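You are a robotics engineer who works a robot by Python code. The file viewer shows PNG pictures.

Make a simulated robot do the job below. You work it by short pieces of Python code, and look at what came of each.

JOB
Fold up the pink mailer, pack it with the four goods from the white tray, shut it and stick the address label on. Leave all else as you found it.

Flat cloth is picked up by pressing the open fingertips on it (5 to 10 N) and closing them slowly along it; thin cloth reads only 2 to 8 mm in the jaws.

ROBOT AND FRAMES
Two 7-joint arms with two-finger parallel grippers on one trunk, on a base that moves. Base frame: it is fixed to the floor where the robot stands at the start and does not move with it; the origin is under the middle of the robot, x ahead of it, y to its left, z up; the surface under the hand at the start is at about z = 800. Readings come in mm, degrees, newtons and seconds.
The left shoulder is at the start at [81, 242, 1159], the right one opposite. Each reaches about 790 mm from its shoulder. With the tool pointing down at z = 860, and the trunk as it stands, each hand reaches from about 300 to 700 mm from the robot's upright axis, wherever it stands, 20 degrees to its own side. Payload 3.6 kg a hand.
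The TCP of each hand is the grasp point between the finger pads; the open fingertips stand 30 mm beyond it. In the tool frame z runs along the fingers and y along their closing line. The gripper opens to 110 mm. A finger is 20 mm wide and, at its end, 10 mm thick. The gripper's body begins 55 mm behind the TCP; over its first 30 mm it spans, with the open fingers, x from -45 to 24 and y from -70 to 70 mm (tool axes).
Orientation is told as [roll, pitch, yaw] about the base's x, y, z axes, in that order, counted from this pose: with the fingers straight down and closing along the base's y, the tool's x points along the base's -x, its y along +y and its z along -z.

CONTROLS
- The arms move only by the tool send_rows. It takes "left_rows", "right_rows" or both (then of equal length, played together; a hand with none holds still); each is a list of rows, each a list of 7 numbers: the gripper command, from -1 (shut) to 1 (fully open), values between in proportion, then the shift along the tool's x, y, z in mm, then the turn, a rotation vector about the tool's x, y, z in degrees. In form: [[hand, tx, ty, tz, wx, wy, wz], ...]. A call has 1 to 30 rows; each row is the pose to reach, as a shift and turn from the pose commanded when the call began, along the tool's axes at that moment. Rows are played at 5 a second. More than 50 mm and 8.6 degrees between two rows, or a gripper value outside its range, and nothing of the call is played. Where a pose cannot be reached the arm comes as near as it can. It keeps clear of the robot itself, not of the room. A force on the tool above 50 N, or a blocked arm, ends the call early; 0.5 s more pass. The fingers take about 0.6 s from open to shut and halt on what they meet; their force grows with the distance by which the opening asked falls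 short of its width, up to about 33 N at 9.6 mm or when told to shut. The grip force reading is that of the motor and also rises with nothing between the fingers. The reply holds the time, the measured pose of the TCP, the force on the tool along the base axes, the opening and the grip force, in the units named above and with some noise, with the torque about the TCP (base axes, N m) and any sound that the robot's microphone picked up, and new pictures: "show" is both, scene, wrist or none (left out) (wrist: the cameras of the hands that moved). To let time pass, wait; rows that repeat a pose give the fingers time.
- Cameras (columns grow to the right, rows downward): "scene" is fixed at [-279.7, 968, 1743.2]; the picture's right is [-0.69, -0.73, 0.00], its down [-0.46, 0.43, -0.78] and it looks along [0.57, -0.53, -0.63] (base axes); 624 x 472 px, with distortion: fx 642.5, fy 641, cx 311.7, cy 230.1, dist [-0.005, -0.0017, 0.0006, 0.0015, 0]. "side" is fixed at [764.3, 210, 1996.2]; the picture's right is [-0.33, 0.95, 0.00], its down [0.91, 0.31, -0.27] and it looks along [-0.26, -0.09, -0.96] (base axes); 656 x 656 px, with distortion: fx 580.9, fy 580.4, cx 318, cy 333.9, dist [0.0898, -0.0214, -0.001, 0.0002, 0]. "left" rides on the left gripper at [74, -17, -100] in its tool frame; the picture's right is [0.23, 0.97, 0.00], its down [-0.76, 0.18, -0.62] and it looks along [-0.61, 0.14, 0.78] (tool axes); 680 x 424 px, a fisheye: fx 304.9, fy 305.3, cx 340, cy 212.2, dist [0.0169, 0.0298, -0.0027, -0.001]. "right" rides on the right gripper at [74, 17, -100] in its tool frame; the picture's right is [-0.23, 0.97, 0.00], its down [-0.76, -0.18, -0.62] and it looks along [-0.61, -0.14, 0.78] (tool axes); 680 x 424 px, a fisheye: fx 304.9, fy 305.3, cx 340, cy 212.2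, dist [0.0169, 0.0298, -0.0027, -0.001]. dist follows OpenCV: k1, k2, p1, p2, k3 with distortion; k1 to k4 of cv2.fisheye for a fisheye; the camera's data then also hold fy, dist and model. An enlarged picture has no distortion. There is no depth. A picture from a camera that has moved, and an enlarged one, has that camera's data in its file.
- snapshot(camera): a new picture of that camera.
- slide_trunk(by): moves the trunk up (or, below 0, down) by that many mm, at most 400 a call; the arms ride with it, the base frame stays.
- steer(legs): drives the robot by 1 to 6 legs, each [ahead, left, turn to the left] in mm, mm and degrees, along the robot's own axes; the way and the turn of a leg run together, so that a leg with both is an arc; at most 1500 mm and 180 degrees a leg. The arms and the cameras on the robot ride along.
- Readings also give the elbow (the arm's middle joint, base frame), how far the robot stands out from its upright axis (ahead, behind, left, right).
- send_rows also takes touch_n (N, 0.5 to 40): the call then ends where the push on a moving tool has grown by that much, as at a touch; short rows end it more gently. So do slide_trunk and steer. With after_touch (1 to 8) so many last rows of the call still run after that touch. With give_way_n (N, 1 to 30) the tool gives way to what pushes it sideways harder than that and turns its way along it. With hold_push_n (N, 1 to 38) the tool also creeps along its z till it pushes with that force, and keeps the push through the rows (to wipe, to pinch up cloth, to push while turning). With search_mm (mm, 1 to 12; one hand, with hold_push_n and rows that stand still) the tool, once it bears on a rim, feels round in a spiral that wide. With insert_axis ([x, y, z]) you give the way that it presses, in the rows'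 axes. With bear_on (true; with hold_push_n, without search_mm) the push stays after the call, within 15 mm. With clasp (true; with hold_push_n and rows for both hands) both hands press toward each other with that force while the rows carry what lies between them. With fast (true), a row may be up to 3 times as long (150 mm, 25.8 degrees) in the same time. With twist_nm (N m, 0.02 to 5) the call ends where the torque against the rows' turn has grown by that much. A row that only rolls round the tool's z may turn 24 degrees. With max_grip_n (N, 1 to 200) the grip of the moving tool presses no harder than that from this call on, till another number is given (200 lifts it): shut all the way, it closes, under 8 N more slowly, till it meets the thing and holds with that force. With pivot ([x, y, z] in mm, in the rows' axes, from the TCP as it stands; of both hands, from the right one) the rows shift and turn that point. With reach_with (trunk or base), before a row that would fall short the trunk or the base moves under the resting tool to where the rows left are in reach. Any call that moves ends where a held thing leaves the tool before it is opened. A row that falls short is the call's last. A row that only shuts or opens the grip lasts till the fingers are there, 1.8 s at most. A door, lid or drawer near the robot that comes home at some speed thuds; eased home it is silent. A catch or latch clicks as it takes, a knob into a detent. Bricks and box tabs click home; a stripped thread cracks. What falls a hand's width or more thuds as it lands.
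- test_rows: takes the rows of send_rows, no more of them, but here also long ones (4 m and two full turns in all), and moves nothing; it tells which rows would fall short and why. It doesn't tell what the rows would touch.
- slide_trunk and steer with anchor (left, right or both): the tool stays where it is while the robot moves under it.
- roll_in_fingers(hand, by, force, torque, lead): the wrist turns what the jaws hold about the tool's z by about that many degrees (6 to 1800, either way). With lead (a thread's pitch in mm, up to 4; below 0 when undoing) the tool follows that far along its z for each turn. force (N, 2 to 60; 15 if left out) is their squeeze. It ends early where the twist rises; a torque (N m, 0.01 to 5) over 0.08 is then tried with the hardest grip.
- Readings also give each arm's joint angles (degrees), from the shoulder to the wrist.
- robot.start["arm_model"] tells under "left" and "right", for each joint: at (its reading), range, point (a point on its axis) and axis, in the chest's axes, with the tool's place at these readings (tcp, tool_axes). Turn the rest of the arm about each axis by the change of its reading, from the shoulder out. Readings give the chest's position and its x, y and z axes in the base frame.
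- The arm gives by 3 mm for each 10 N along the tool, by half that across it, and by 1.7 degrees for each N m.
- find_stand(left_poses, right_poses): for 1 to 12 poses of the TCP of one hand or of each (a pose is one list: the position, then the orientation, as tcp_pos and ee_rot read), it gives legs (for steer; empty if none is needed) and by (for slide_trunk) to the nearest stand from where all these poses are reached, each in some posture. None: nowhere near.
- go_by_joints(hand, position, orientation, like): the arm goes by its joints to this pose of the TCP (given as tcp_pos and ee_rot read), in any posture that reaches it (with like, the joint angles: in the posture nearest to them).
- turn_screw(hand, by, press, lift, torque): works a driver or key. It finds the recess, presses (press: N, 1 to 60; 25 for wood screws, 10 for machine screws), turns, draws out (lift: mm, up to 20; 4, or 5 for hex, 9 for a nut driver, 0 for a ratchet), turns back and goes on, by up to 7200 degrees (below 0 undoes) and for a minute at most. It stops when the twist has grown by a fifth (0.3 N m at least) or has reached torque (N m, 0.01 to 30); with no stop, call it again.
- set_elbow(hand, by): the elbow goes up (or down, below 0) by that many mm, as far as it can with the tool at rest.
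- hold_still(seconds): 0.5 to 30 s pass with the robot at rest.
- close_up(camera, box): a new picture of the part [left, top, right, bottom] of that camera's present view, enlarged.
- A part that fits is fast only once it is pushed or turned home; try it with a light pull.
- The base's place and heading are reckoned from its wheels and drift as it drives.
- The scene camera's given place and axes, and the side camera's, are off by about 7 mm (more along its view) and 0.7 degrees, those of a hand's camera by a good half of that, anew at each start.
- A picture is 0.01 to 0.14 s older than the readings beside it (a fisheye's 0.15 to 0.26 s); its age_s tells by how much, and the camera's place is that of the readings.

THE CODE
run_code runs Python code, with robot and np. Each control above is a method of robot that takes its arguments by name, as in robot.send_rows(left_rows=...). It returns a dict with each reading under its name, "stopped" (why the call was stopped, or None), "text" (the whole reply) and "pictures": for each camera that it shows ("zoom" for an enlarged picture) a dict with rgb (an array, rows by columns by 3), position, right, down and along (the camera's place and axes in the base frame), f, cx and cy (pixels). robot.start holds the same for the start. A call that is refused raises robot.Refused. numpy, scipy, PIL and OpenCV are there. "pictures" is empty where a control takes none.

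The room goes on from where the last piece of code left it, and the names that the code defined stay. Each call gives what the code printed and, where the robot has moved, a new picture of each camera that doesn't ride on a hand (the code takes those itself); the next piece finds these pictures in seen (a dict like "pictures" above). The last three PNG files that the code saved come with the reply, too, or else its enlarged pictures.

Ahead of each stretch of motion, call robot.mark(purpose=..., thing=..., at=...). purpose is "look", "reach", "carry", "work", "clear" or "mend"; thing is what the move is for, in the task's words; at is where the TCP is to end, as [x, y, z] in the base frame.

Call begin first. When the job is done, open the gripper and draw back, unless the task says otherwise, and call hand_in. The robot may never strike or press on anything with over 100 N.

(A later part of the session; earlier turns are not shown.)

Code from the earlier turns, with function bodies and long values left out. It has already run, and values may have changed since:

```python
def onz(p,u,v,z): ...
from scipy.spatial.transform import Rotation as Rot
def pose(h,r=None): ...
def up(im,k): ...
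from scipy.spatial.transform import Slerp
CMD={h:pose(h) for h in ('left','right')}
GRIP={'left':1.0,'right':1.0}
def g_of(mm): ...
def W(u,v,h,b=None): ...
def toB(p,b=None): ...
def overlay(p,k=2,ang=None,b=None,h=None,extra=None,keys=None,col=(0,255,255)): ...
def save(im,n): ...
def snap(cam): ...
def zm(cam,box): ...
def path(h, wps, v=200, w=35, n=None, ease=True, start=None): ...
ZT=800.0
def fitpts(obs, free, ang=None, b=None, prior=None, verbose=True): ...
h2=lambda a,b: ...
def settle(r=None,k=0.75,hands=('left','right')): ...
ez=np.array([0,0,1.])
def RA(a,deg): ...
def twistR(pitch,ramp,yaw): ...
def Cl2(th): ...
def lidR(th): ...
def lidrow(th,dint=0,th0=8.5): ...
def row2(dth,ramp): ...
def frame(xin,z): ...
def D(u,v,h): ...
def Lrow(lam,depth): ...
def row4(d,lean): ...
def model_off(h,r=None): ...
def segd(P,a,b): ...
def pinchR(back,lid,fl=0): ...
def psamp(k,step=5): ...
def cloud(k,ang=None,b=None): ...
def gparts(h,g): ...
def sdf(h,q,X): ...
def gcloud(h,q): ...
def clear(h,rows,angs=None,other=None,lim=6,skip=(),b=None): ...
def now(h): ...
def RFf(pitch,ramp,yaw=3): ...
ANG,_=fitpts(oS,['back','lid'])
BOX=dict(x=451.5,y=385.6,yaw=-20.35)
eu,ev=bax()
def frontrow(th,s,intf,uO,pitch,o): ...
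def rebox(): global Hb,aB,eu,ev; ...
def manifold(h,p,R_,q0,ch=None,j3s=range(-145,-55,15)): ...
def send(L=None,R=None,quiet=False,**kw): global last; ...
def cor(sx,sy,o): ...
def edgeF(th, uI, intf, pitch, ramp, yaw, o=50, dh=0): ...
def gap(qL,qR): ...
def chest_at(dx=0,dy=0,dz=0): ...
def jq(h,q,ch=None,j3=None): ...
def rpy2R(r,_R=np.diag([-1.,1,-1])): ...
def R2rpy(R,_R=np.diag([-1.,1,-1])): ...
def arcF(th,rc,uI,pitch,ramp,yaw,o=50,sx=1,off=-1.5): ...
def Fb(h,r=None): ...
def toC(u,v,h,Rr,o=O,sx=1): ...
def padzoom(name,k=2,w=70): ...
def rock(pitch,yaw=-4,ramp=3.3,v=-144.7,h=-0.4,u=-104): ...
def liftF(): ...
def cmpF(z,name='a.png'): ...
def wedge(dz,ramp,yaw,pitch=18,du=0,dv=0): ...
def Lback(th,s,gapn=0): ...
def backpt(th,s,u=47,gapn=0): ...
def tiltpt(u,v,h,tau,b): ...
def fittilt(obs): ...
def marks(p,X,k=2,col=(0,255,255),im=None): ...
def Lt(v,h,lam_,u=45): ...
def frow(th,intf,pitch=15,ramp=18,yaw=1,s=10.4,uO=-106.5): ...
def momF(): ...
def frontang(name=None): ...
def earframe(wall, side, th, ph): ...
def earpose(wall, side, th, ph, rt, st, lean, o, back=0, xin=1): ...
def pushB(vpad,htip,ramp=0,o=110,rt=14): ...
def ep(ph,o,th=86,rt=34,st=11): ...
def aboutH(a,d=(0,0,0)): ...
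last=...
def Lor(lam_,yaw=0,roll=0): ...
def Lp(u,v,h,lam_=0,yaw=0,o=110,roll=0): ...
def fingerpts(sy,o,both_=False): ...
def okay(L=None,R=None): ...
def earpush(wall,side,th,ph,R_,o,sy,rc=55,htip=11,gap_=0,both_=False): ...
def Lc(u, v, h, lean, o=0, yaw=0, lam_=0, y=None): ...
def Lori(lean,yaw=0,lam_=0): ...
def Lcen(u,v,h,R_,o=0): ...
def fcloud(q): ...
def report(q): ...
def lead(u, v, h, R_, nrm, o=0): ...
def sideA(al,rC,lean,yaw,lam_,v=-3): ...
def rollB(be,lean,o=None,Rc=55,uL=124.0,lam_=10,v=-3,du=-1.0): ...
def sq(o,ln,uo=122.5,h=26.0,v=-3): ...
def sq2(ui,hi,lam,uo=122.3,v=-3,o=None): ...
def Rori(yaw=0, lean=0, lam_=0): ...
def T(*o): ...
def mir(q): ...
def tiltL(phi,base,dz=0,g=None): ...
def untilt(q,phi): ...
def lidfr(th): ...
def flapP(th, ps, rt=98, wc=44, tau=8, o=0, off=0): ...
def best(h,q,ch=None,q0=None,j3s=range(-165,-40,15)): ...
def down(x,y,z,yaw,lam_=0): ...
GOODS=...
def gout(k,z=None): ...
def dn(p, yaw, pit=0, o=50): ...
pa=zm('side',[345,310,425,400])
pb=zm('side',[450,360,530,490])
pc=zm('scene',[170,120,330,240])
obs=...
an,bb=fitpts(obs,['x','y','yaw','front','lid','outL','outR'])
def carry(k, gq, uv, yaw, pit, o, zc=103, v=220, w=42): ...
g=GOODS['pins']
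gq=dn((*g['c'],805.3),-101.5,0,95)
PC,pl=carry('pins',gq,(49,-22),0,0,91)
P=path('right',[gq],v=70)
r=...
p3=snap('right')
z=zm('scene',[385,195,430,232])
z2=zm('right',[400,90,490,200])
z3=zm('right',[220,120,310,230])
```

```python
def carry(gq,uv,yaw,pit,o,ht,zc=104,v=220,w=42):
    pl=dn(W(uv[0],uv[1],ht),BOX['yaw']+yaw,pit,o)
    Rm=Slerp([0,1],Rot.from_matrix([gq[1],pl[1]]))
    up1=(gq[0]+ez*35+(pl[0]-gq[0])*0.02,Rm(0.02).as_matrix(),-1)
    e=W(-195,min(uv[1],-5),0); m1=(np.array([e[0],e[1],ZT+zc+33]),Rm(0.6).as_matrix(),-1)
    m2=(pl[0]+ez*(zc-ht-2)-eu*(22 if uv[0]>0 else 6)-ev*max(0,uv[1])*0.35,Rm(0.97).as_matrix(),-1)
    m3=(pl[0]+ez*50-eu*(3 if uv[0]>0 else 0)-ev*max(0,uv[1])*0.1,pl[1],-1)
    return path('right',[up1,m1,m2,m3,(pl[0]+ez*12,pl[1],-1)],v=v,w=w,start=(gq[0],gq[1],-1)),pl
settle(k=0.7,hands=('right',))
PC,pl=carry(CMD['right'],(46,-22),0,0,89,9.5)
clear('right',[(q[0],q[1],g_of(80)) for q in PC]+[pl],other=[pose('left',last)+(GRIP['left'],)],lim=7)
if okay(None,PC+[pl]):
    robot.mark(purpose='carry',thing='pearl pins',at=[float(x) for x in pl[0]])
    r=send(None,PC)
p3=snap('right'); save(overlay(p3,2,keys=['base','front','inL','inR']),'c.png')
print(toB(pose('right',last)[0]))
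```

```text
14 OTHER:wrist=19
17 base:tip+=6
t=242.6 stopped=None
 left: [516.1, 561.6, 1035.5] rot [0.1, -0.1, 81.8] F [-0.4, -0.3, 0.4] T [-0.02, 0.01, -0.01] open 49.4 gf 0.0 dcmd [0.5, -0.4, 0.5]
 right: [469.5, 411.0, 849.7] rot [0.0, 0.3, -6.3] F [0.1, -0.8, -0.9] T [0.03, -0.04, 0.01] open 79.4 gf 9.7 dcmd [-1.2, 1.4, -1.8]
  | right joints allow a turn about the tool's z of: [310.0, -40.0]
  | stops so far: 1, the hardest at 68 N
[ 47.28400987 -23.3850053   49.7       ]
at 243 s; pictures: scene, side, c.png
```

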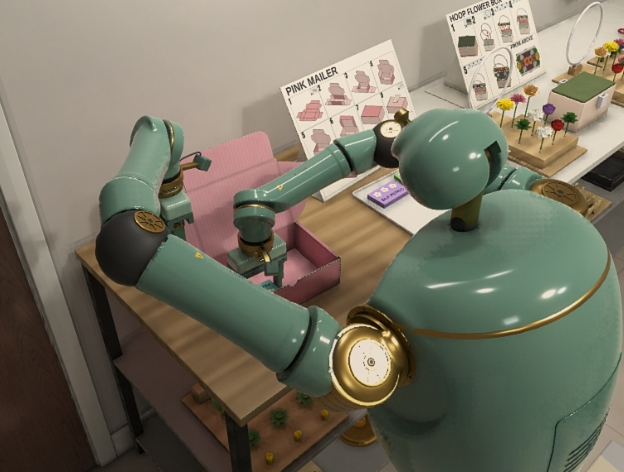

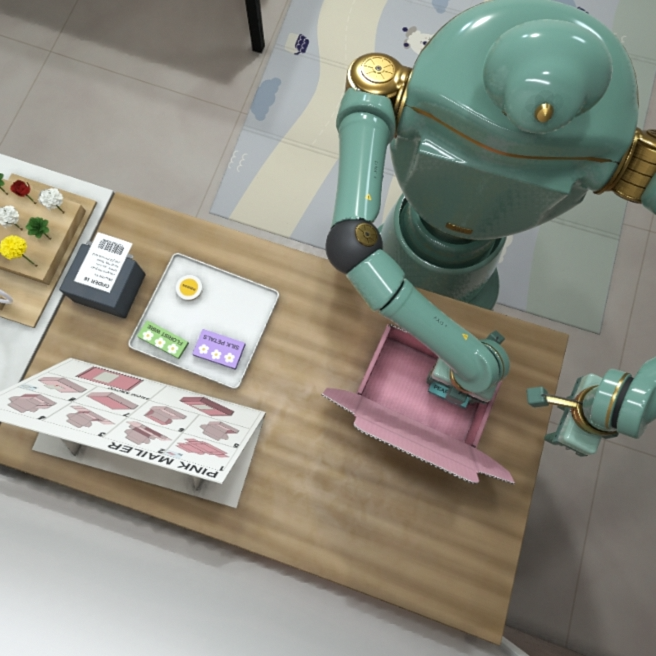

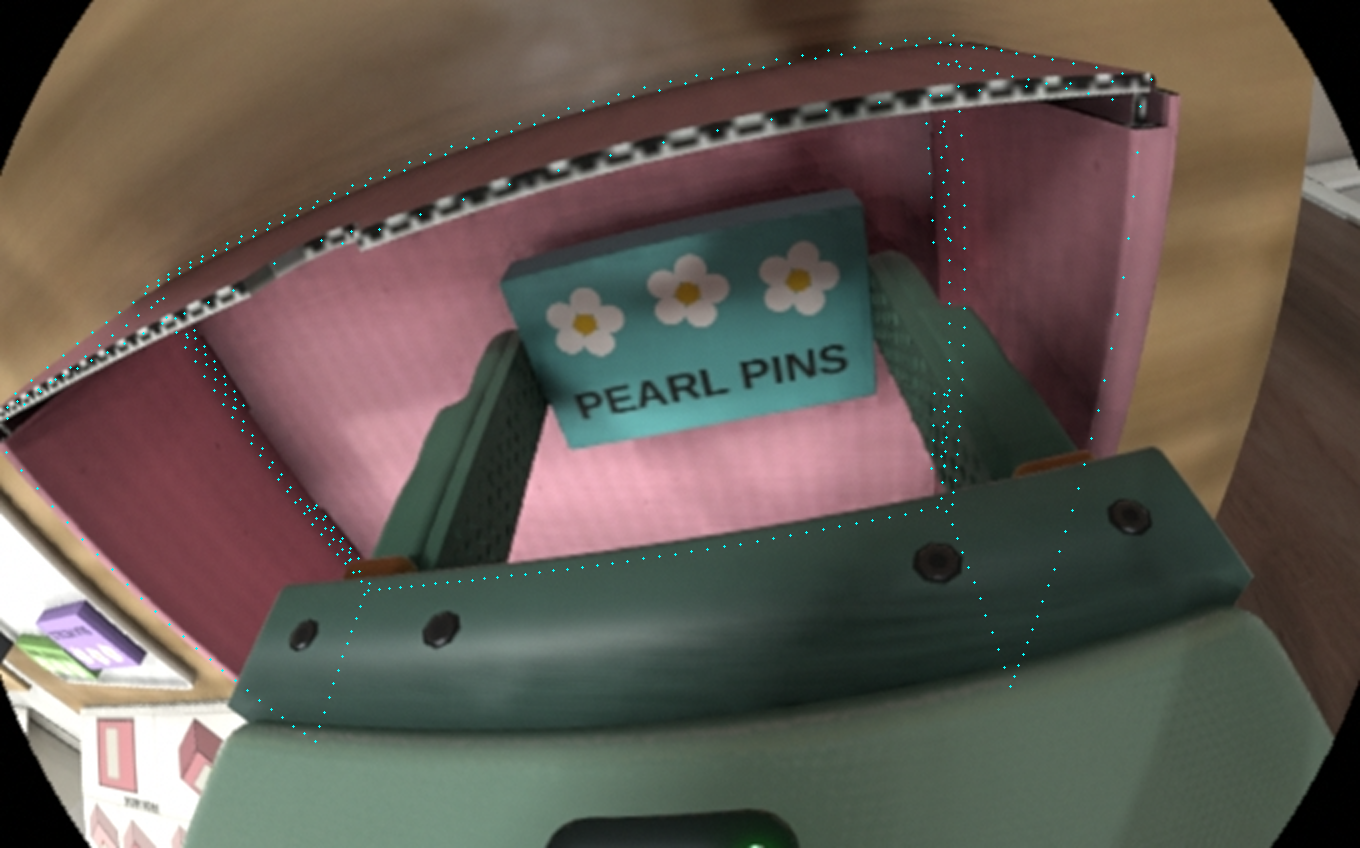

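```python
def setdown(pl,o,thing):
    settle(k=0.6,hands=('right',)); c=CMD['right']; e=pl[0]-ez*3.5
    n=max(2,int(np.ceil(np.linalg.norm(e-c[0])/4.5)))
    r=send(None,[(c[0]+(e-c[0])*(i+1)/n,pl[1],-1) for i in range(n)],touch_n=2.5)
    c=CMD['right']; p=c[0]+(ez*0.5 if r['stopped'] else 0)
    r=send(None,[(p,c[1],g_of(o))],quiet=True); print('open',r['right_opening'],toB(pose('right',r)[0]).round(1),Fb('right'))
    return r
def toGood(hv,o0,v=240,w=42):
    c=CMD['right']; b=toB(c[0]); Rm=Slerp([0,1],Rot.from_matrix([c[1],hv[1]]))
    w1=(c[0]+ez*45-eu*(2 if b[0]>0 else 0)-ev*max(0,b[1])*0.15,c[1],g_of(o0))
    w2=(c[0]+ez*90-eu*(22 if b[0]>0 else 8)-ev*max(0,b[1])*0.45,Rm(0.04).as_matrix(),g_of(o0))
    w3=(W(-200,-15,132),Rm(0.5).as_matrix(),(g_of(o0)+hv[2])/2)
    w4=(hv[0]+ez*28+np.array([-3,8,0]),Rm(0.98).as_matrix(),hv[2])
    return path('right',[w1,w2,w3,w4,hv],v=v,w=w)
r=setdown(pl,89,'pearl pins')
g=GOODS['wire']; hv=dn((*g['c'],832),-99.3,0,50)
if r['right_opening']>85:
    P=toGood(hv,89); clear('right',P,other=[pose('left',last)+(GRIP['left'],)],lim=6)
    if okay(None,P):
        robot.mark(purpose='reach',thing='florist wire',at=[float(x) for x in hv[0]])
        r=send(None,P)
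p3=snap('right'); save(overlay(p3,2,keys=['base'],extra=np.vstack([gout(k) for k in ('wire','petals','ribbon')])),'c.png')
p1=zm('side',[330,300,530,500]); save(p1['rgb'],'a.png')
```

```text
t=244.3 stopped=stopped in row 4 (right hand): the force on the tool changed by as much as was asked; the commanded pose now lies on the row's line, as far along as the tool got
 left: [515.8, 561.5, 1035.1] rot [0.1, -0.1, 81.8] F [-0.1, 0.1, -0.6] T [0.0, 0.02, -0.01] open 49.4 gf 0.1 dcmd [0.2, -0.5, 0.1]
 right: [471.8, 409.9, 836.4] rot [-0.2, -0.1, -6.4] F [-0.8, 0.4, 0.4] T [-0.01, 0.05, 0.02] open 79.4 gf 9.2 dcmd [0.0, 0.0, 0.0]
  | right joints allow a turn about the tool's z of: [310.0, -40.0]
  | stops so far: 1, the hardest at 68 N
  | stopped in row 4 (right hand): the force on the tool changed by as much as was asked; the commanded pose now lies on the row's line, as far along as the tool got
open 89.6 [ 46.7 -20.9  37.9] [-0.2  0.2  0. ]
1 OTHER:wrist=17
t=249.8 stopped=None
 left: [515.5, 561.6, 1035.4] rot [0.1, -0.1, 81.8] F [0.5, 0.0, 0.0] T [0.0, 0.01, 0.0] open 49.4 gf 0.1 dcmd [-0.1, -0.4, 0.4]
 right: [561.7, -186.4, 864.0] rot [-0.5, 0.1, -99.2] F [0.2, -0.7, 0.5] T [0.04, 0.01, 0.02] open 50.3 gf 0.0 dcmd [1.8, -0.5, 2.0]
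  | right joints allow a turn about the tool's z of: [290.0, -50.0]
  | stops so far: 1, the hardest at 68 N
at 250 s; pictures: scene, side, c.png, a.png
```

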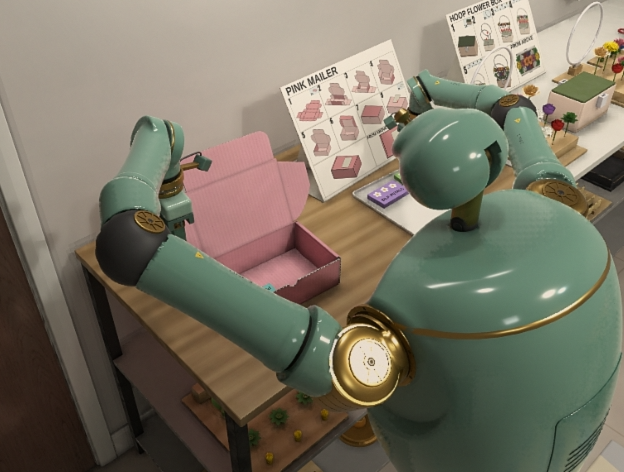

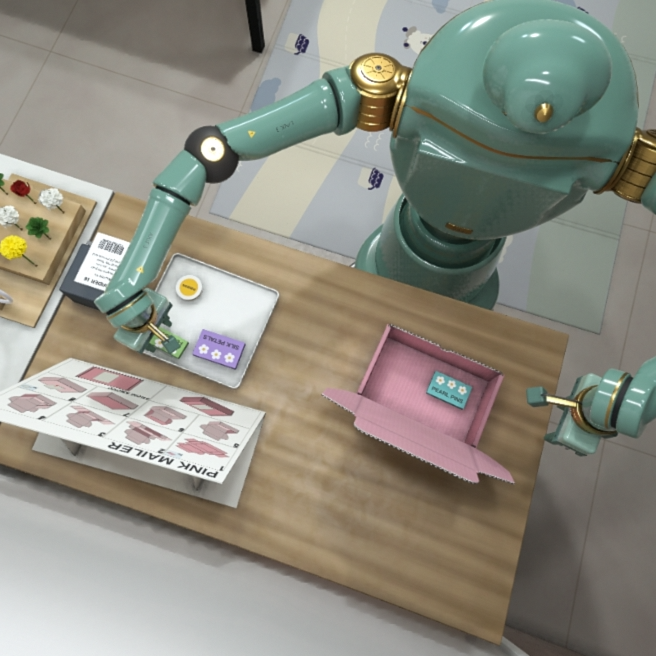

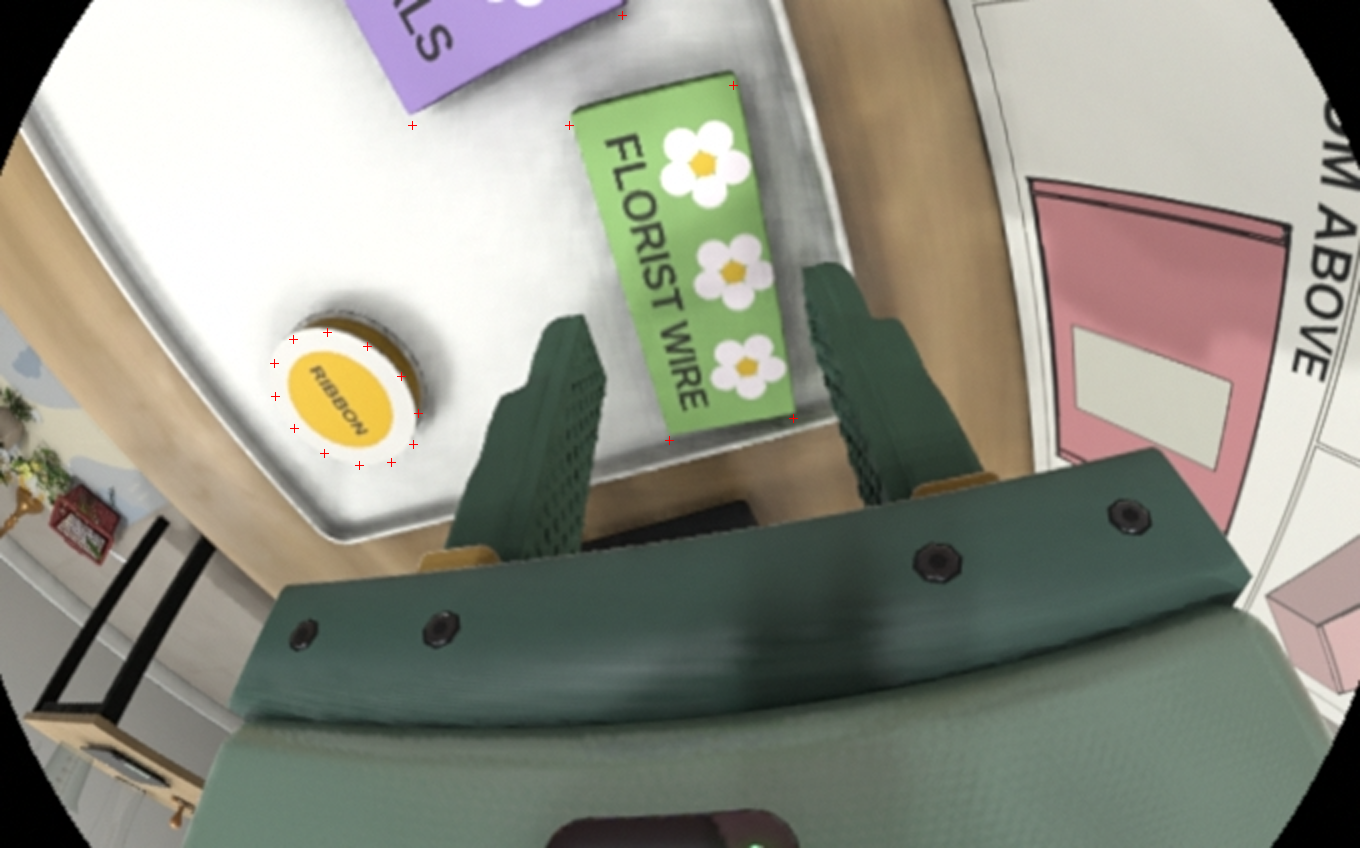

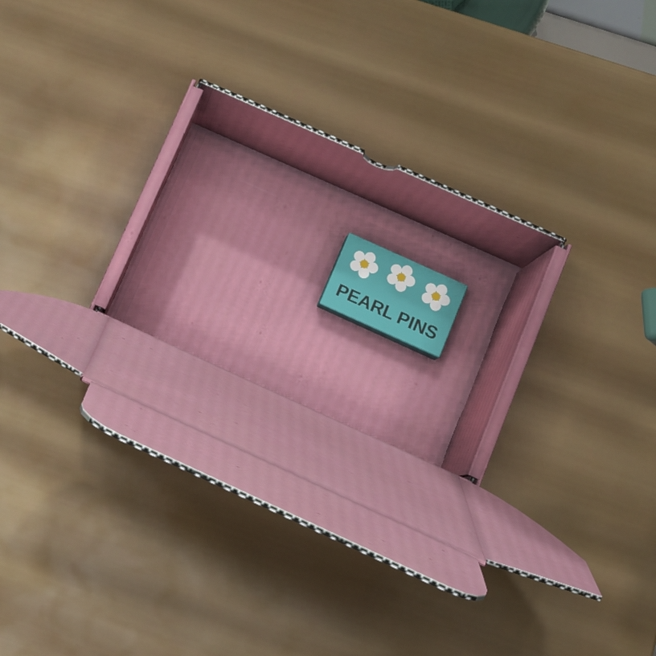

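```python
C=np.array([onz(p3,*h2(*px),814.8) for px in [(572,114),(736,77),(794,414),(668,435)]]); print(C.round(1),C.mean(0).round(1))
d=(C[2]+C[3]-C[0]-C[1]); yw=np.degrees(np.arctan2(d[1],d[0])); print(yw)
print('rim',onz(p3,*h2(828,215),813).round(1))
print('pins in box',[toB(onz(p1,*px,814)).round(1) for px in [(348,233),(466,287),(438,355),(319,302)]])
print('petals',onz(p3,*h2(411,114),815.5).round(1),gout('petals')[2].round(1),'ribbon',onz(p3,*h2(341,399),813).round(1))
cw=C.mean(0); gq=dn((cw[0],cw[1],805.3),yw,0,50)
settle(k=0.8,hands=('right',))
robot.mark(purpose='reach',thing='florist wire',at=[float(x) for x in gq[0]])
r=send(None,path('right',[gq],v=60))
if not r['stopped'] and r['right_ft_force'][2]<6 and r['right_tcp_pos'][2]<839.5:
    r=send(None,[(gq[0],gq[1],-1)],max_grip_n=12)
p3=snap('right'); save(up(p3['rgb'],2),'c.png')
```

```text
[[ 550.2 -131.8  814.8]
 [ 588.8 -138.7  814.8]
 [ 572.  -236.5  814.8]
 [ 533.1 -229.6  814.8]] [ 561.  -184.2  814.8]
-99.83730132594468
rim [ 598.8 -179.8  813. ]
pins in box [array([  5.5, -45.5,  14. ]), array([ 85. , -44.7,  14. ]), array([84.5,  2.4, 14. ]), array([ 5.4,  2.8, 14. ])]
petals [ 514.5 -112.9  815.5] [ 513.2 -115.4  815.5] ribbon [ 436.5 -175.6  813. ]
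t=251.0 stopped=None
 left: [515.4, 561.5, 1035.5] rot [0.1, -0.1, 81.8] F [0.4, -0.4, 0.3] T [0.03, -0.02, 0.02] open 49.4 gf 0.1 dcmd [-0.2, -0.5, 0.5]
 right: [559.0, -184.1, 835.4] rot [0.0, 0.2, -99.9] F [0.0, 0.0, 0.3] T [0.0, 0.01, 0.03] open 50.3 gf 0.0 dcmd [-2.0, 0.1, 0.1]
  | right joints allow a turn about the tool's z of: [290.0, -50.0]
  | stops so far: 1, the hardest at 68 N
t=252.6 stopped=None
 left: [515.1, 561.5, 1035.7] rot [0.1, -0.1, 81.8] F [-0.3, 0.6, -0.6] T [0.0, -0.05, -0.01] open 49.4 gf 0.2 dcmd [-0.5, -0.5, 0.7]
 right: [559.0, -184.2, 835.9] rot [0.1, -0.1, -99.9] F [-0.4, -0.5, 1.2] T [-0.03, 0.08, -0.05] open 39.4 gf 10.0 dcmd [-2.0, -0.0, 0.6]
  | left_mean force: [0.02, -0.22, -0.15]
  | right_mean force: [-0.17, -0.04, 0.43]
  | right joints allow a turn about the tool's z of: [290.0, -50.0]
  | stops so far: 1, the hardest at 68 N
at 253 s; pictures: scene, side, c.png
```

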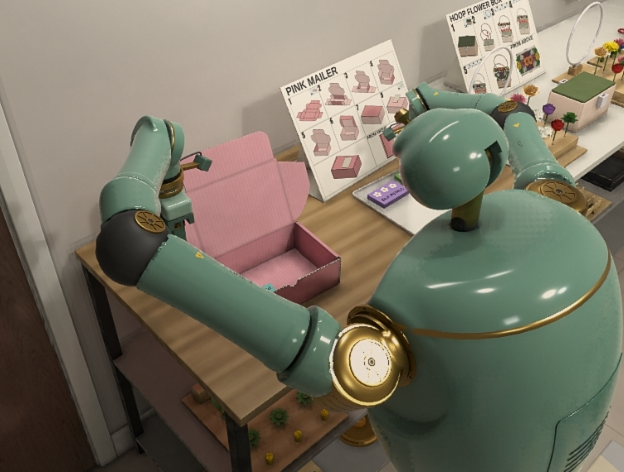

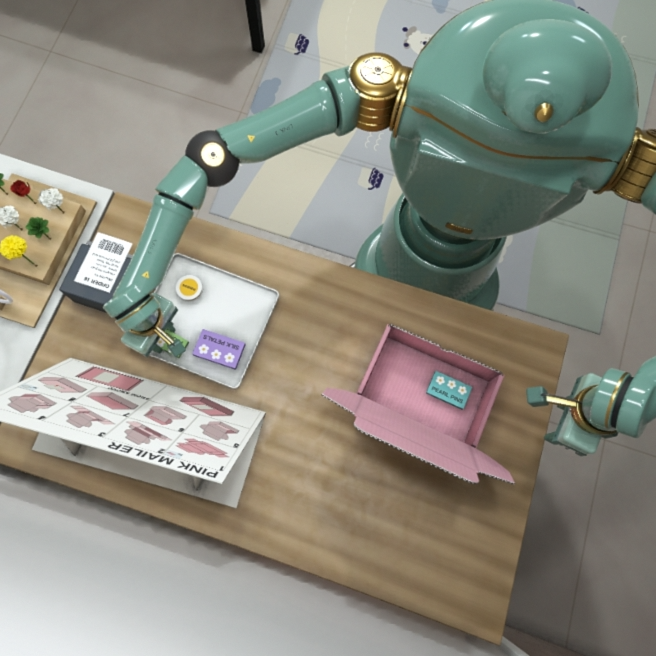

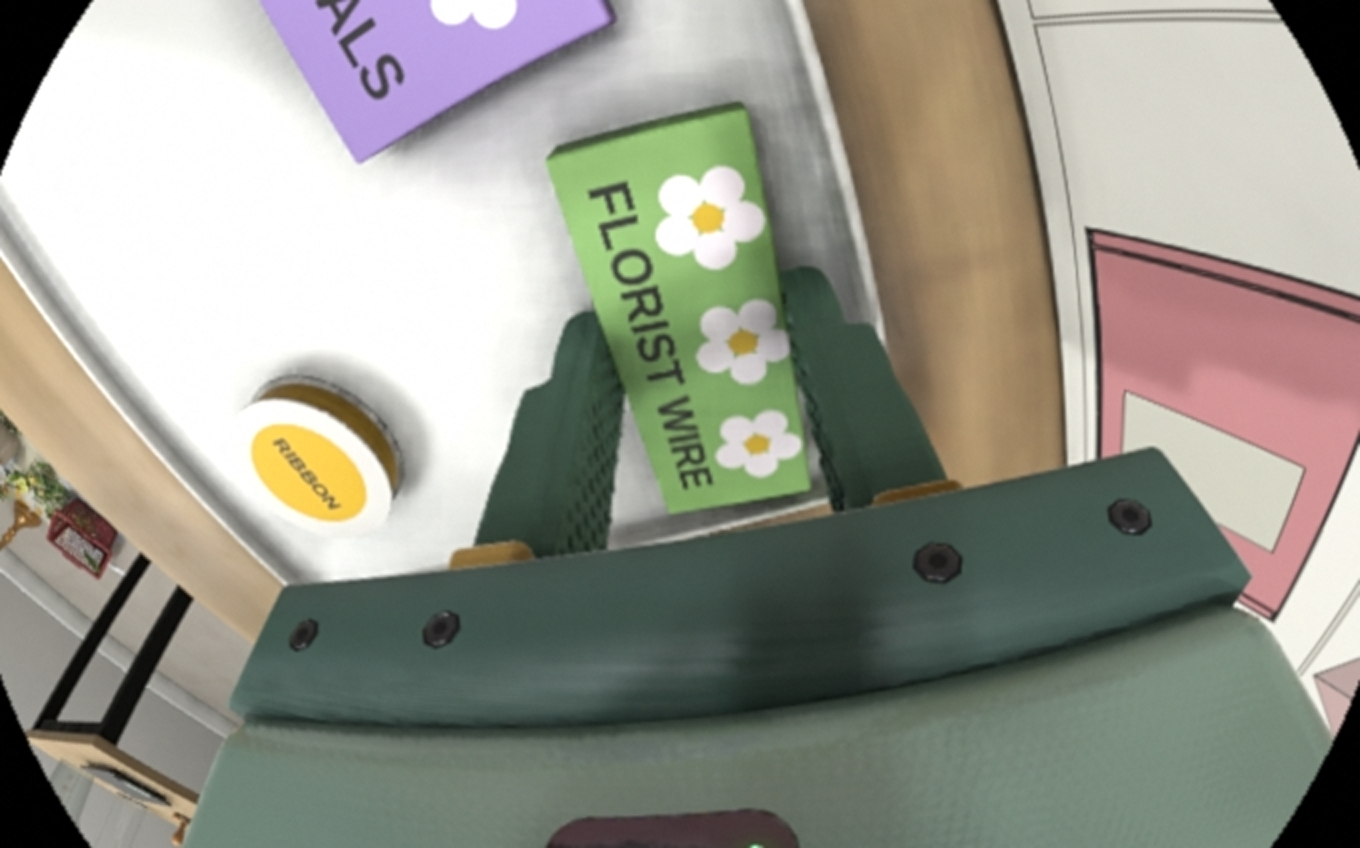

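```python
settle(k=0.7,hands=('right',))
PC,pl=carry(CMD['right'],(-48,-23),-90,0,50,6.8)
PC[-1]=(PC[-1][0]+ez*3,)+PC[-1][1:]
clear('right',[(q[0],q[1],g_of(40)) for q in PC]+[pl],other=[pose('left',last)+(GRIP['left'],)],lim=7)
print([tuple(toB(q[0]).round(0)) for q in PC[-7:]])
if okay(None,PC+[pl]):
    robot.mark(purpose='carry',thing='florist wire',at=[float(x) for x in pl[0]])
    r=send(None,PC)
p3=snap('right'); save(overlay(p3,2,keys=['base','front','inL','inR']),'c.png')
print(toB(pose('right',last)[0]))
```

```text
18 base:tip+=4
[(np.float64(-169.0), np.float64(-25.0), np.float64(137.0)), (np.float64(-121.0), np.float64(-25.0), np.float64(136.0)), (np.float64(-78.0), np.float64(-24.0), np.float64(135.0)), (np.float64(-55.0), np.float64(-23.0), np.float64(132.0)), (np.float64(-48.0), np.float64(-23.0), np.float64(98.0)), (np.float64(-48.0), np.float64(-23.0), np.float64(62.0)), (np.float64(-48.0), np.float64(-23.0), np.float64(52.0))]
t=257.3 stopped=None
 left: [515.5, 561.8, 1035.4] rot [0.1, -0.1, 81.8] F [-0.2, 0.5, -0.1] T [0.02, -0.01, -0.02] open 49.4 gf 0.1 dcmd [-0.1, -0.2, 0.4]
 right: [458.9, 316.5, 849.4] rot [0.3, -0.2, -96.6] F [-0.7, -0.4, 0.2] T [0.03, -0.02, -0.02] open 39.4 gf 9.6 dcmd [-0.4, 0.2, -2.4]
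  | right joints allow a turn about the tool's z of: [230.0, -140.0]
  | stops so far: 1, the hardest at 68 N
[-47.80862631 -23.40831933  49.4       ]
at 257 s; pictures: scene, side, c.png
```

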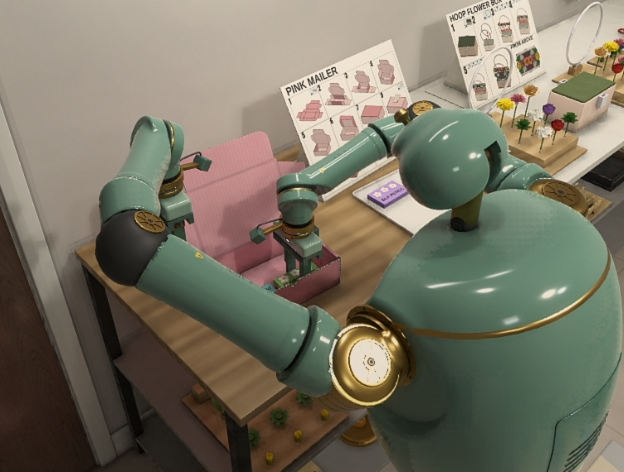

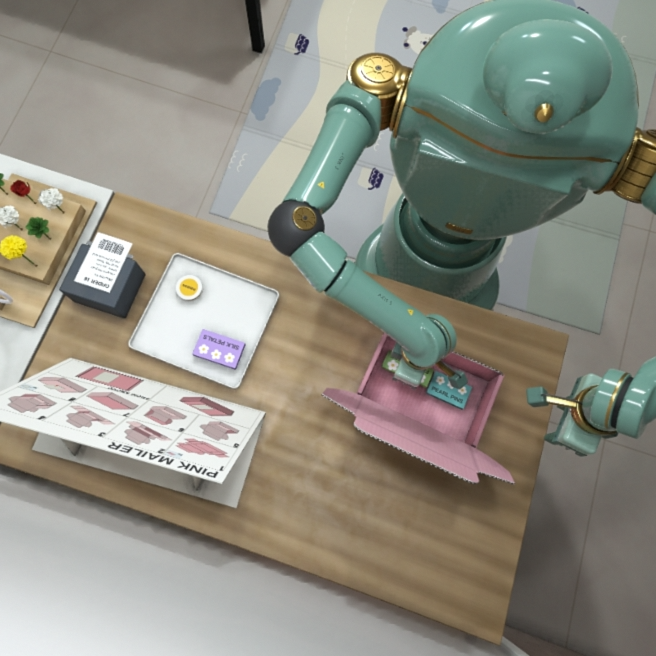

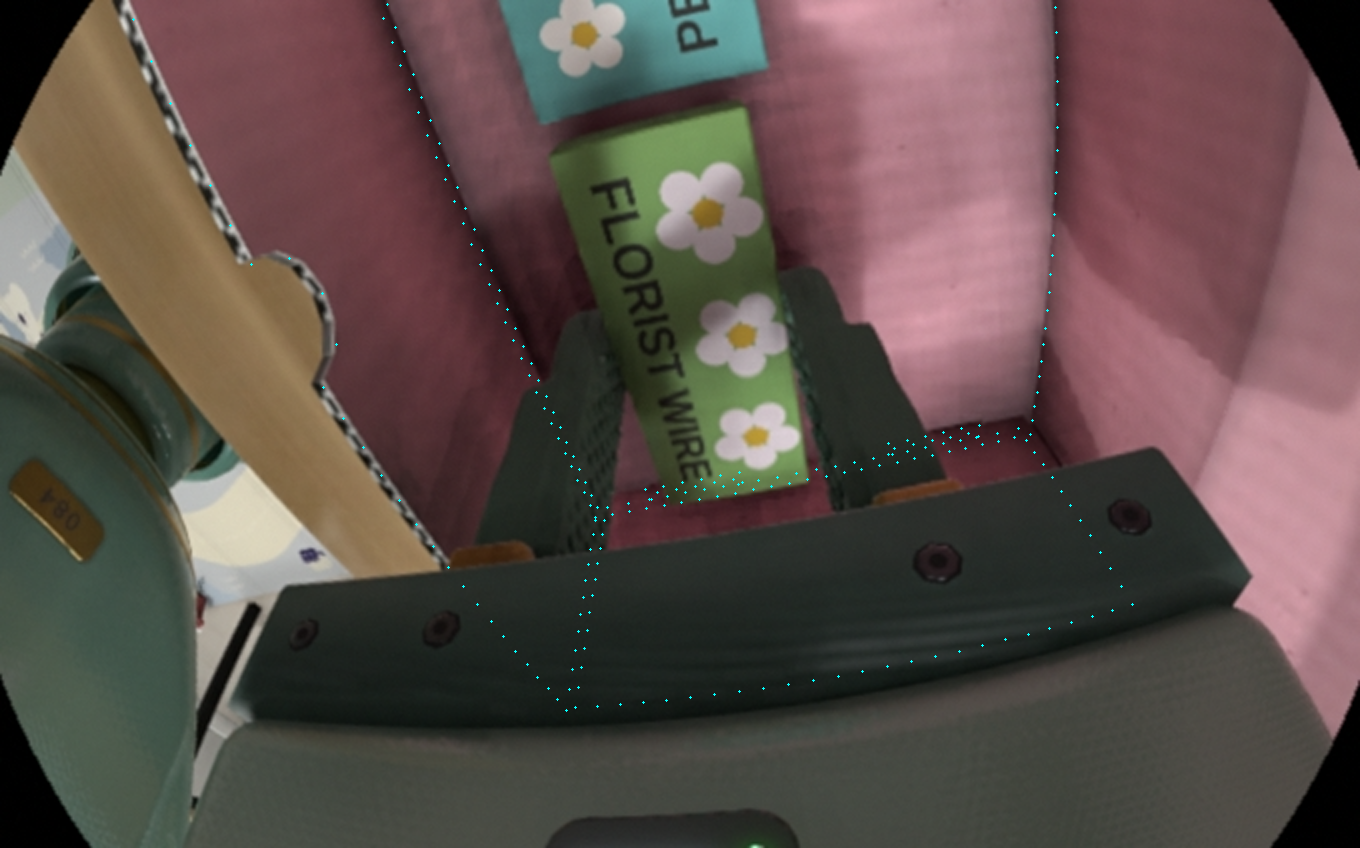

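```python
for pit in (12,16,20):
    q=dn((542,-67.5,807),0,pit,108); print(pit,best('right',q,None,[125,54,-122,86,-100,65,-150],j3s=(-135,-120,-105,-90)))
hv=dn((542,-67.5,832),0,18,106)
r=setdown(pl,50,'florist wire')
if r['right_opening']>46:
    P=toGood(hv,50); clear('right',P,other=[pose('left',last)+(GRIP['left'],)],lim=6)
    if okay(None,P+[dn((542,-67.5,807),0,18,106)]):
        robot.mark(purpose='reach',thing='silk petals',at=[float(x) for x in hv[0]])
        r=send(None,P)
GOODS['petals']['c']=(542,-67.5)
p3=snap('right'); save(overlay(p3,2,keys=['base'],extra=np.vstack([gout(k) for k in ('petals','ribbon')])),'c.png')
p1=zm('side',[330,300,530,500]); save(p1['rgb'],'a.png')
```

```text
12 (np.float64(3.15850336780008), array([ 125.,   55., -135.,   88.,  -99.,   62., -169.]), array([ 230., -151., 1147.]))
16 (np.float64(8.393229047353486), array([ 126.,   58., -135.,   92., -103.,   58., -164.]), array([ 218., -160., 1145.]))
20 (np.float64(12.0), array([ 126.,   60., -135.,   95., -108.,   55., -158.]), array([ 207., -168., 1141.]))
t=258.8 stopped=stopped in row 4 (right hand): the force on the tool changed by as much as was asked; the commanded pose now lies on the row's line, as far along as the tool got
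 left: [515.1, 561.5, 1035.1] rot [0.1, -0.1, 81.8] F [-0.6, -0.5, 0.0] T [0.02, 0.02, -0.01] open 49.4 gf 0.1 dcmd [-0.5, -0.5, 0.1]
 right: [458.5, 314.6, 837.4] rot [0.1, 0.0, -96.2] F [0.0, -0.1, 0.0] T [0.03, -0.04, 0.0] open 39.4 gf 9.8 dcmd [0.0, 0.0, 0.0]
  | right joints allow a turn about the tool's z of: [230.0, -140.0]
  | stops so far: 1, the hardest at 68 N
  | stopped in row 4 (right hand): the force on the tool changed by as much as was asked; the commanded pose now lies on the row's line, as far along as the tool got
open 50.3 [-47.8 -23.   37.4] [-0.8  0.2  0.4]
t=263.4 stopped=None
 left: [515.2, 561.4, 1035.1] rot [0.1, -0.1, 81.8] F [-0.4, -0.2, 0.0] T [0.01, 0.04, -0.02] open 49.4 gf 0.1 dcmd [-0.4, -0.6, 0.1]
 right: [534.1, -65.6, 860.9] rot [0.0, -18.4, 0.2] F [-0.7, 0.2, -0.1] T [-0.01, -0.03, 0.01] open 105.7 gf 0.0 dcmd [1.4, 1.9, 0.4]
  | right joints allow a turn about the tool's z of: [350.0, 0.0]
  | stops so far: 1, the hardest at 68 N
at 263 s; pictures: scene, side, c.png, a.png
```

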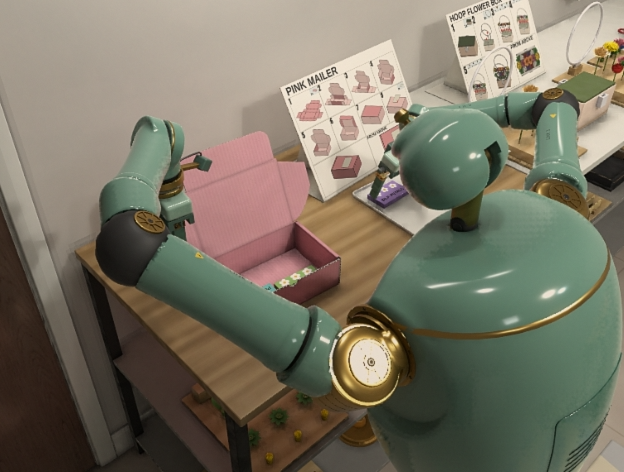

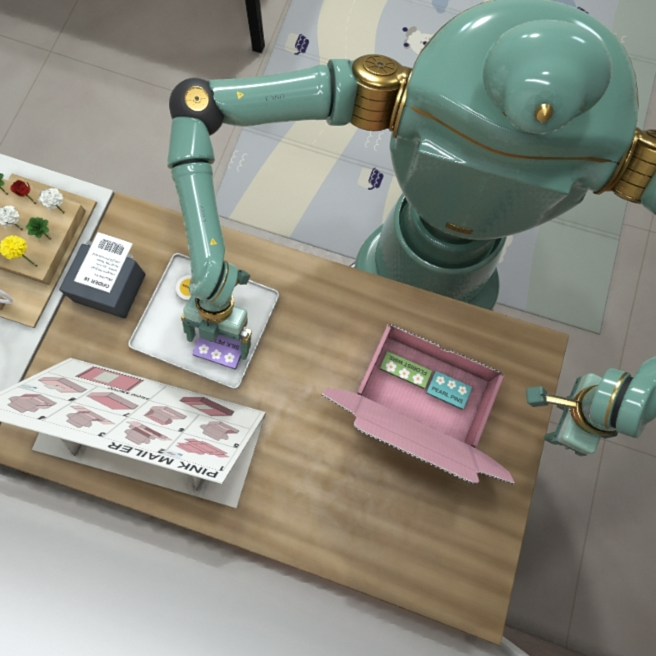

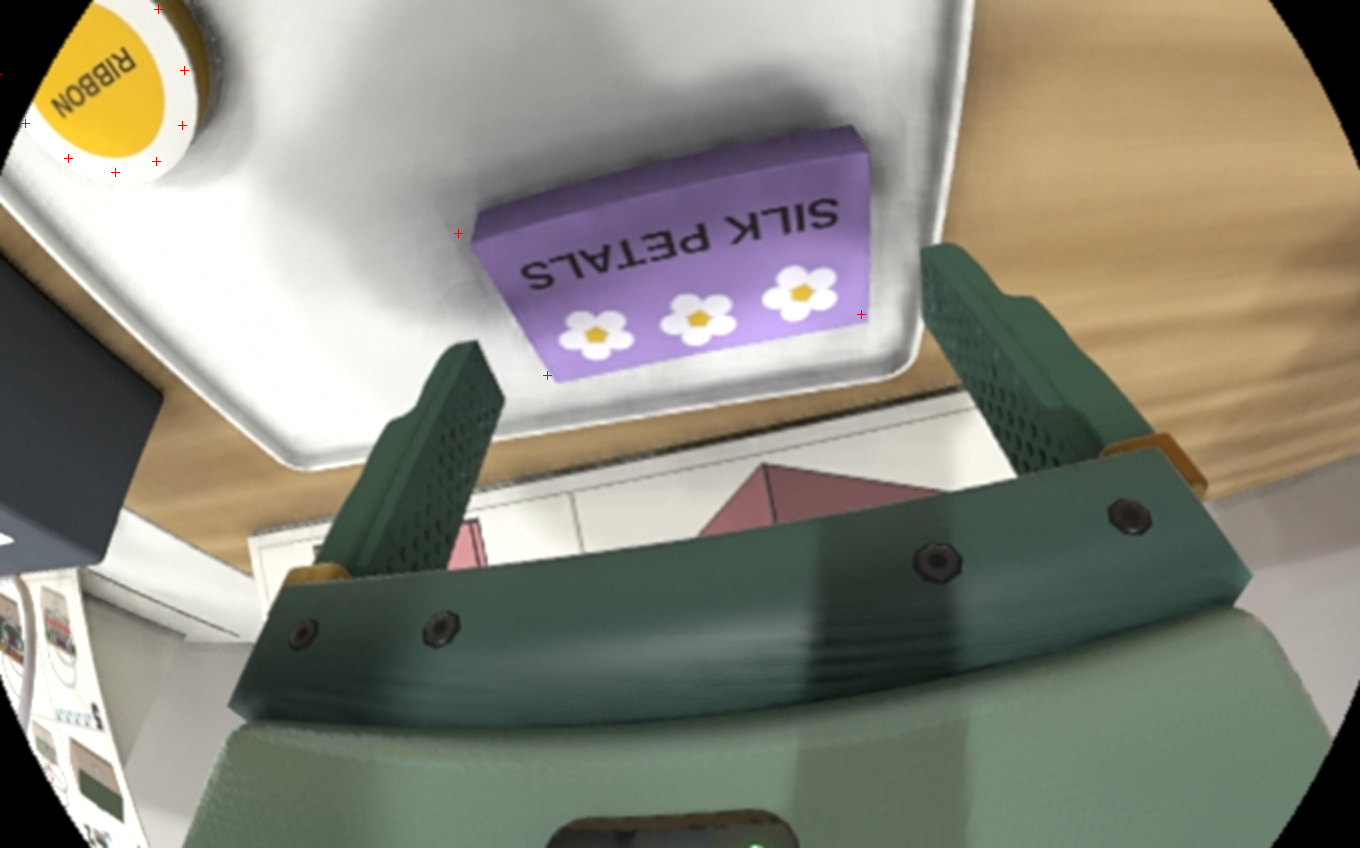

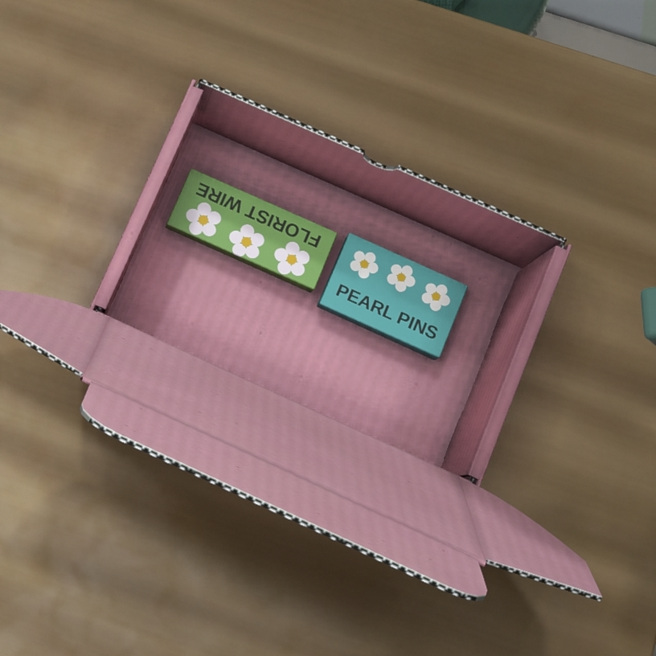

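```python
C=np.array([onz(p3,*h2(*px),815.5) for px in [(472,242),(869,151),(869,321),(555,382)]]); print(C.round(1),C.mean(0).round(1))
print('rim',onz(p3,*h2(935,215),813).round(1), last['right_joint angles'])
cw=C.mean(0); gq=dn((cw[0]-0.5,cw[1]-1.3,807.3),-0.5,18,106)
settle(k=0.8,hands=('right',))
robot.mark(purpose='reach',thing='silk petals',at=[float(x) for x in gq[0]])
P=path('right',[gq],v=60)
if okay(None,P):
    r=send(None,P)
    if not r['stopped'] and r['right_ft_force'][2]<6 and r['right_tcp_pos'][2]<839.5:
        r=send(None,[(gq[0],gq[1],-1)],max_grip_n=16)
p3=snap('right'); save(up(p3['rgb'],2),'c.png')
```

```text
[[ 517.1 -112.7  815.5]
 [ 516.8  -17.9  815.5]
 [ 574.6  -17.7  815.5]
 [ 574.6 -113.6  815.5]] [545.8 -65.5 815.5]
rim [5.407e+02 5.000e-01 8.130e+02] [125.7, 63.5, -127.0, 96.9, -111.2, 64.7, -163.2]
t=264.8 stopped=None
 left: [515.2, 561.4, 1035.1] rot [0.1, -0.1, 81.8] F [0.3, 0.5, 0.6] T [0.01, 0.01, 0.01] open 49.4 gf 0.0 dcmd [-0.4, -0.6, 0.1]
 right: [536.7, -66.0, 836.0] rot [0.1, -17.7, -0.4] F [-0.3, 0.7, 0.5] T [0.01, 0.0, 0.0] open 105.7 gf 0.1 dcmd [0.7, 0.7, 0.2]
  | right joints allow a turn about the tool's z of: [340.0, -10.0]
  | stops so far: 1, the hardest at 68 N
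t=265.9 stopped=None
 left: [515.2, 561.3, 1035.1] rot [0.1, -0.1, 81.8] F [0.2, 0.6, -0.7] T [0.0, -0.01, 0.01] open 49.4 gf 0.0 dcmd [-0.4, -0.7, 0.1]
 right: [537.0, -66.2, 835.9] rot [0.1, -17.9, -0.3] F [-0.7, 0.3, -0.2] T [-0.01, 0.01, 0.0] open 93.2 gf 14.9 dcmd [1.0, 0.5, 0.1]
  | left_mean force: [0.0, 0.13, 0.0]
  | right_mean force: [-0.06, -0.04, 0.07]
  | right joints allow a turn about the tool's z of: [340.0, -10.0]
  | stops so far: 1, the hardest at 68 N
at 266 s; pictures: scene, side, c.png
```

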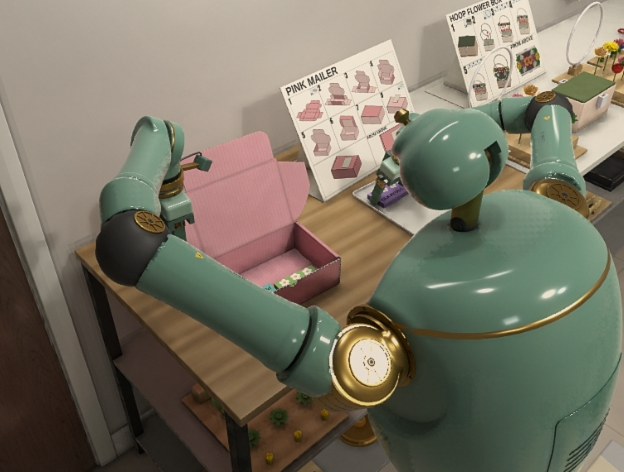

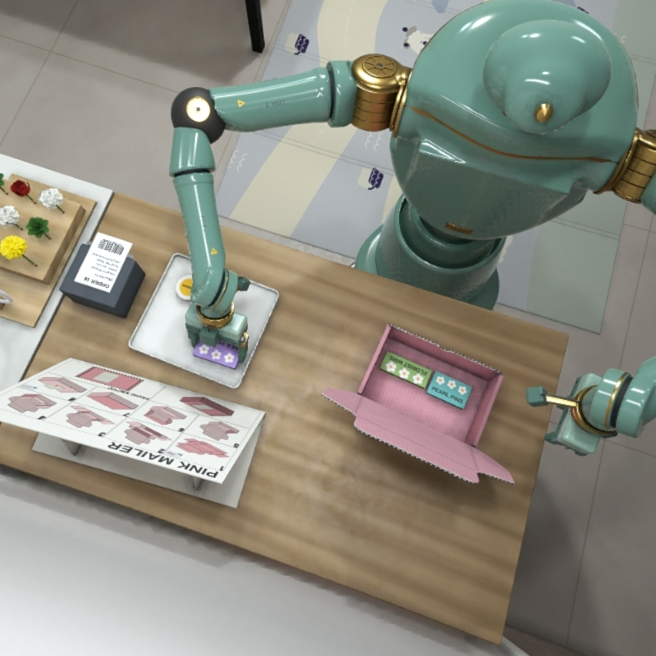

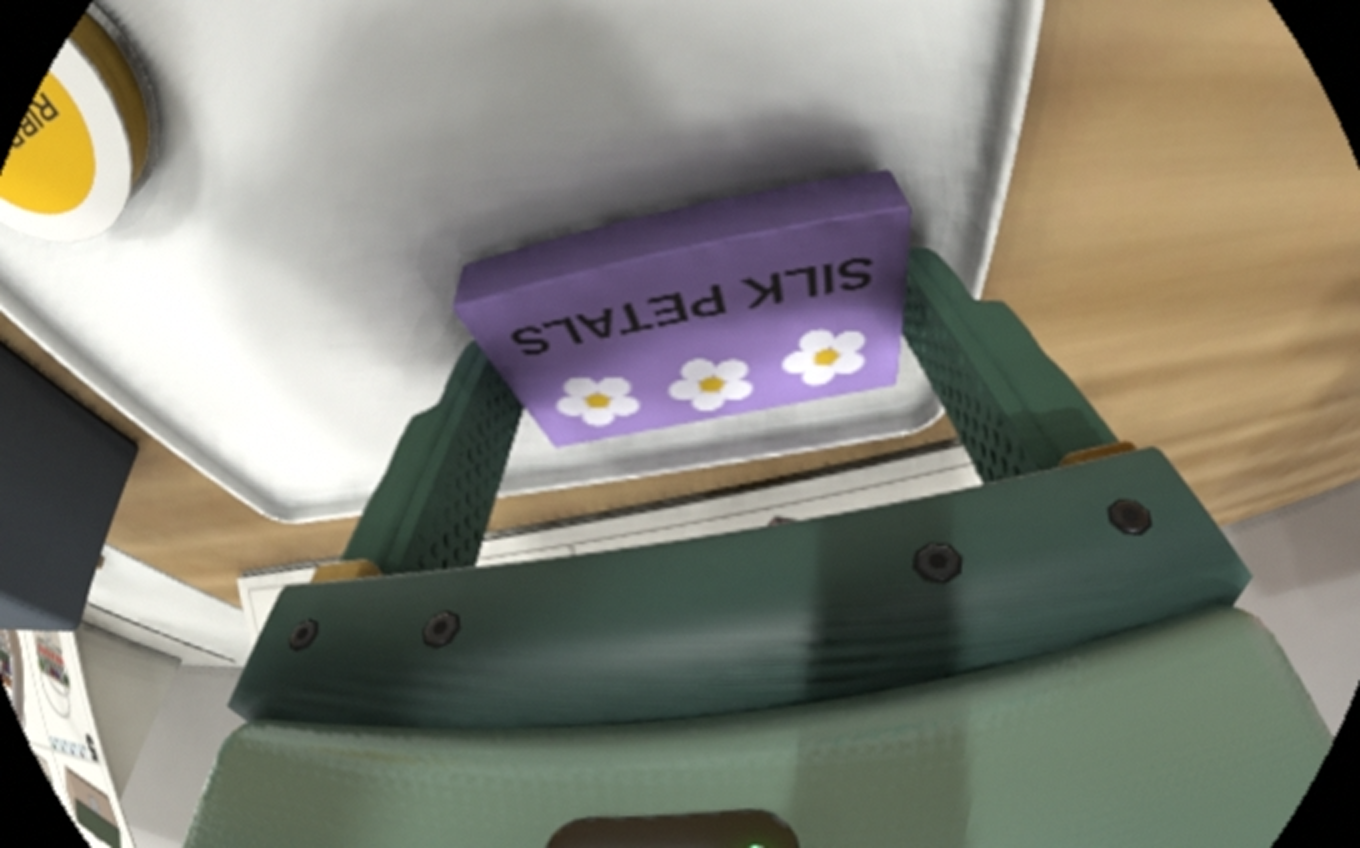

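```python
settle(k=0.7,hands=('right',))
PC,pl=carry(CMD['right'],(38,39.5),0,18,103,8.3,zc=106)
PC[-1]=(PC[-1][0]+ez*3,)+PC[-1][1:]
clear('right',[(q[0],q[1],g_of(94)) for q in PC]+[pl],other=[pose('left',last)+(GRIP['left'],)],lim=8)
print([tuple(toB(q[0]+q[1]@[0,0,30]).round(0)) for q in PC[-8:]])
if okay(None,PC+[pl]):
    robot.mark(purpose='carry',thing='silk petals',at=[float(x) for x in pl[0]])
    r=send(None,PC)
p3=snap('right'); save(overlay(p3,2,keys=['base','front','inL','inR']),'c.png')
p1=zm('side',[400,340,510,450]); save(p1['rgb'],'a.png')
print(toB(pose('right',last)[0]+pose('right',last)[1]@[0,0,30]))
```

```text
16 base:tip+=2 spL:blk+=7 inL:blk+=7
[(np.float64(-143.0), np.float64(3.0), np.float64(110.0)), (np.float64(-97.0), np.float64(6.0), np.float64(110.0)), (np.float64(-52.0), np.float64(11.0), np.float64(108.0)), (np.float64(-13.0), np.float64(18.0), np.float64(107.0)), (np.float64(15.0), np.float64(25.0), np.float64(104.0)), (np.float64(32.0), np.float64(34.0), np.float64(71.0)), (np.float64(37.0), np.float64(38.0), np.float64(34.0)), (np.float64(38.0), np.float64(39.0), np.float64(23.0))]
t=270.1 stopped=None
 left: [515.2, 561.6, 1035.0] rot [0.1, -0.1, 81.8] F [-0.1, 0.6, 0.4] T [0.02, 0.03, -0.01] open 49.4 gf 0.0 dcmd [-0.4, -0.4, 0.0]
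 right: [521.5, 396.1, 851.9] rot [-0.2, -18.1, -6.1] F [-0.4, 0.8, 0.0] T [0.01, 0.03, 0.0] open 92.9 gf 14.5 dcmd [-0.2, 0.3, 0.1]
  | right joints allow a turn about the tool's z of: [310.0, -50.0]
  | stops so far: 1, the hardest at 68 N
[38.20205602 39.27025748 23.38470178]
at 270 s; pictures: scene, side, c.png, a.png
```

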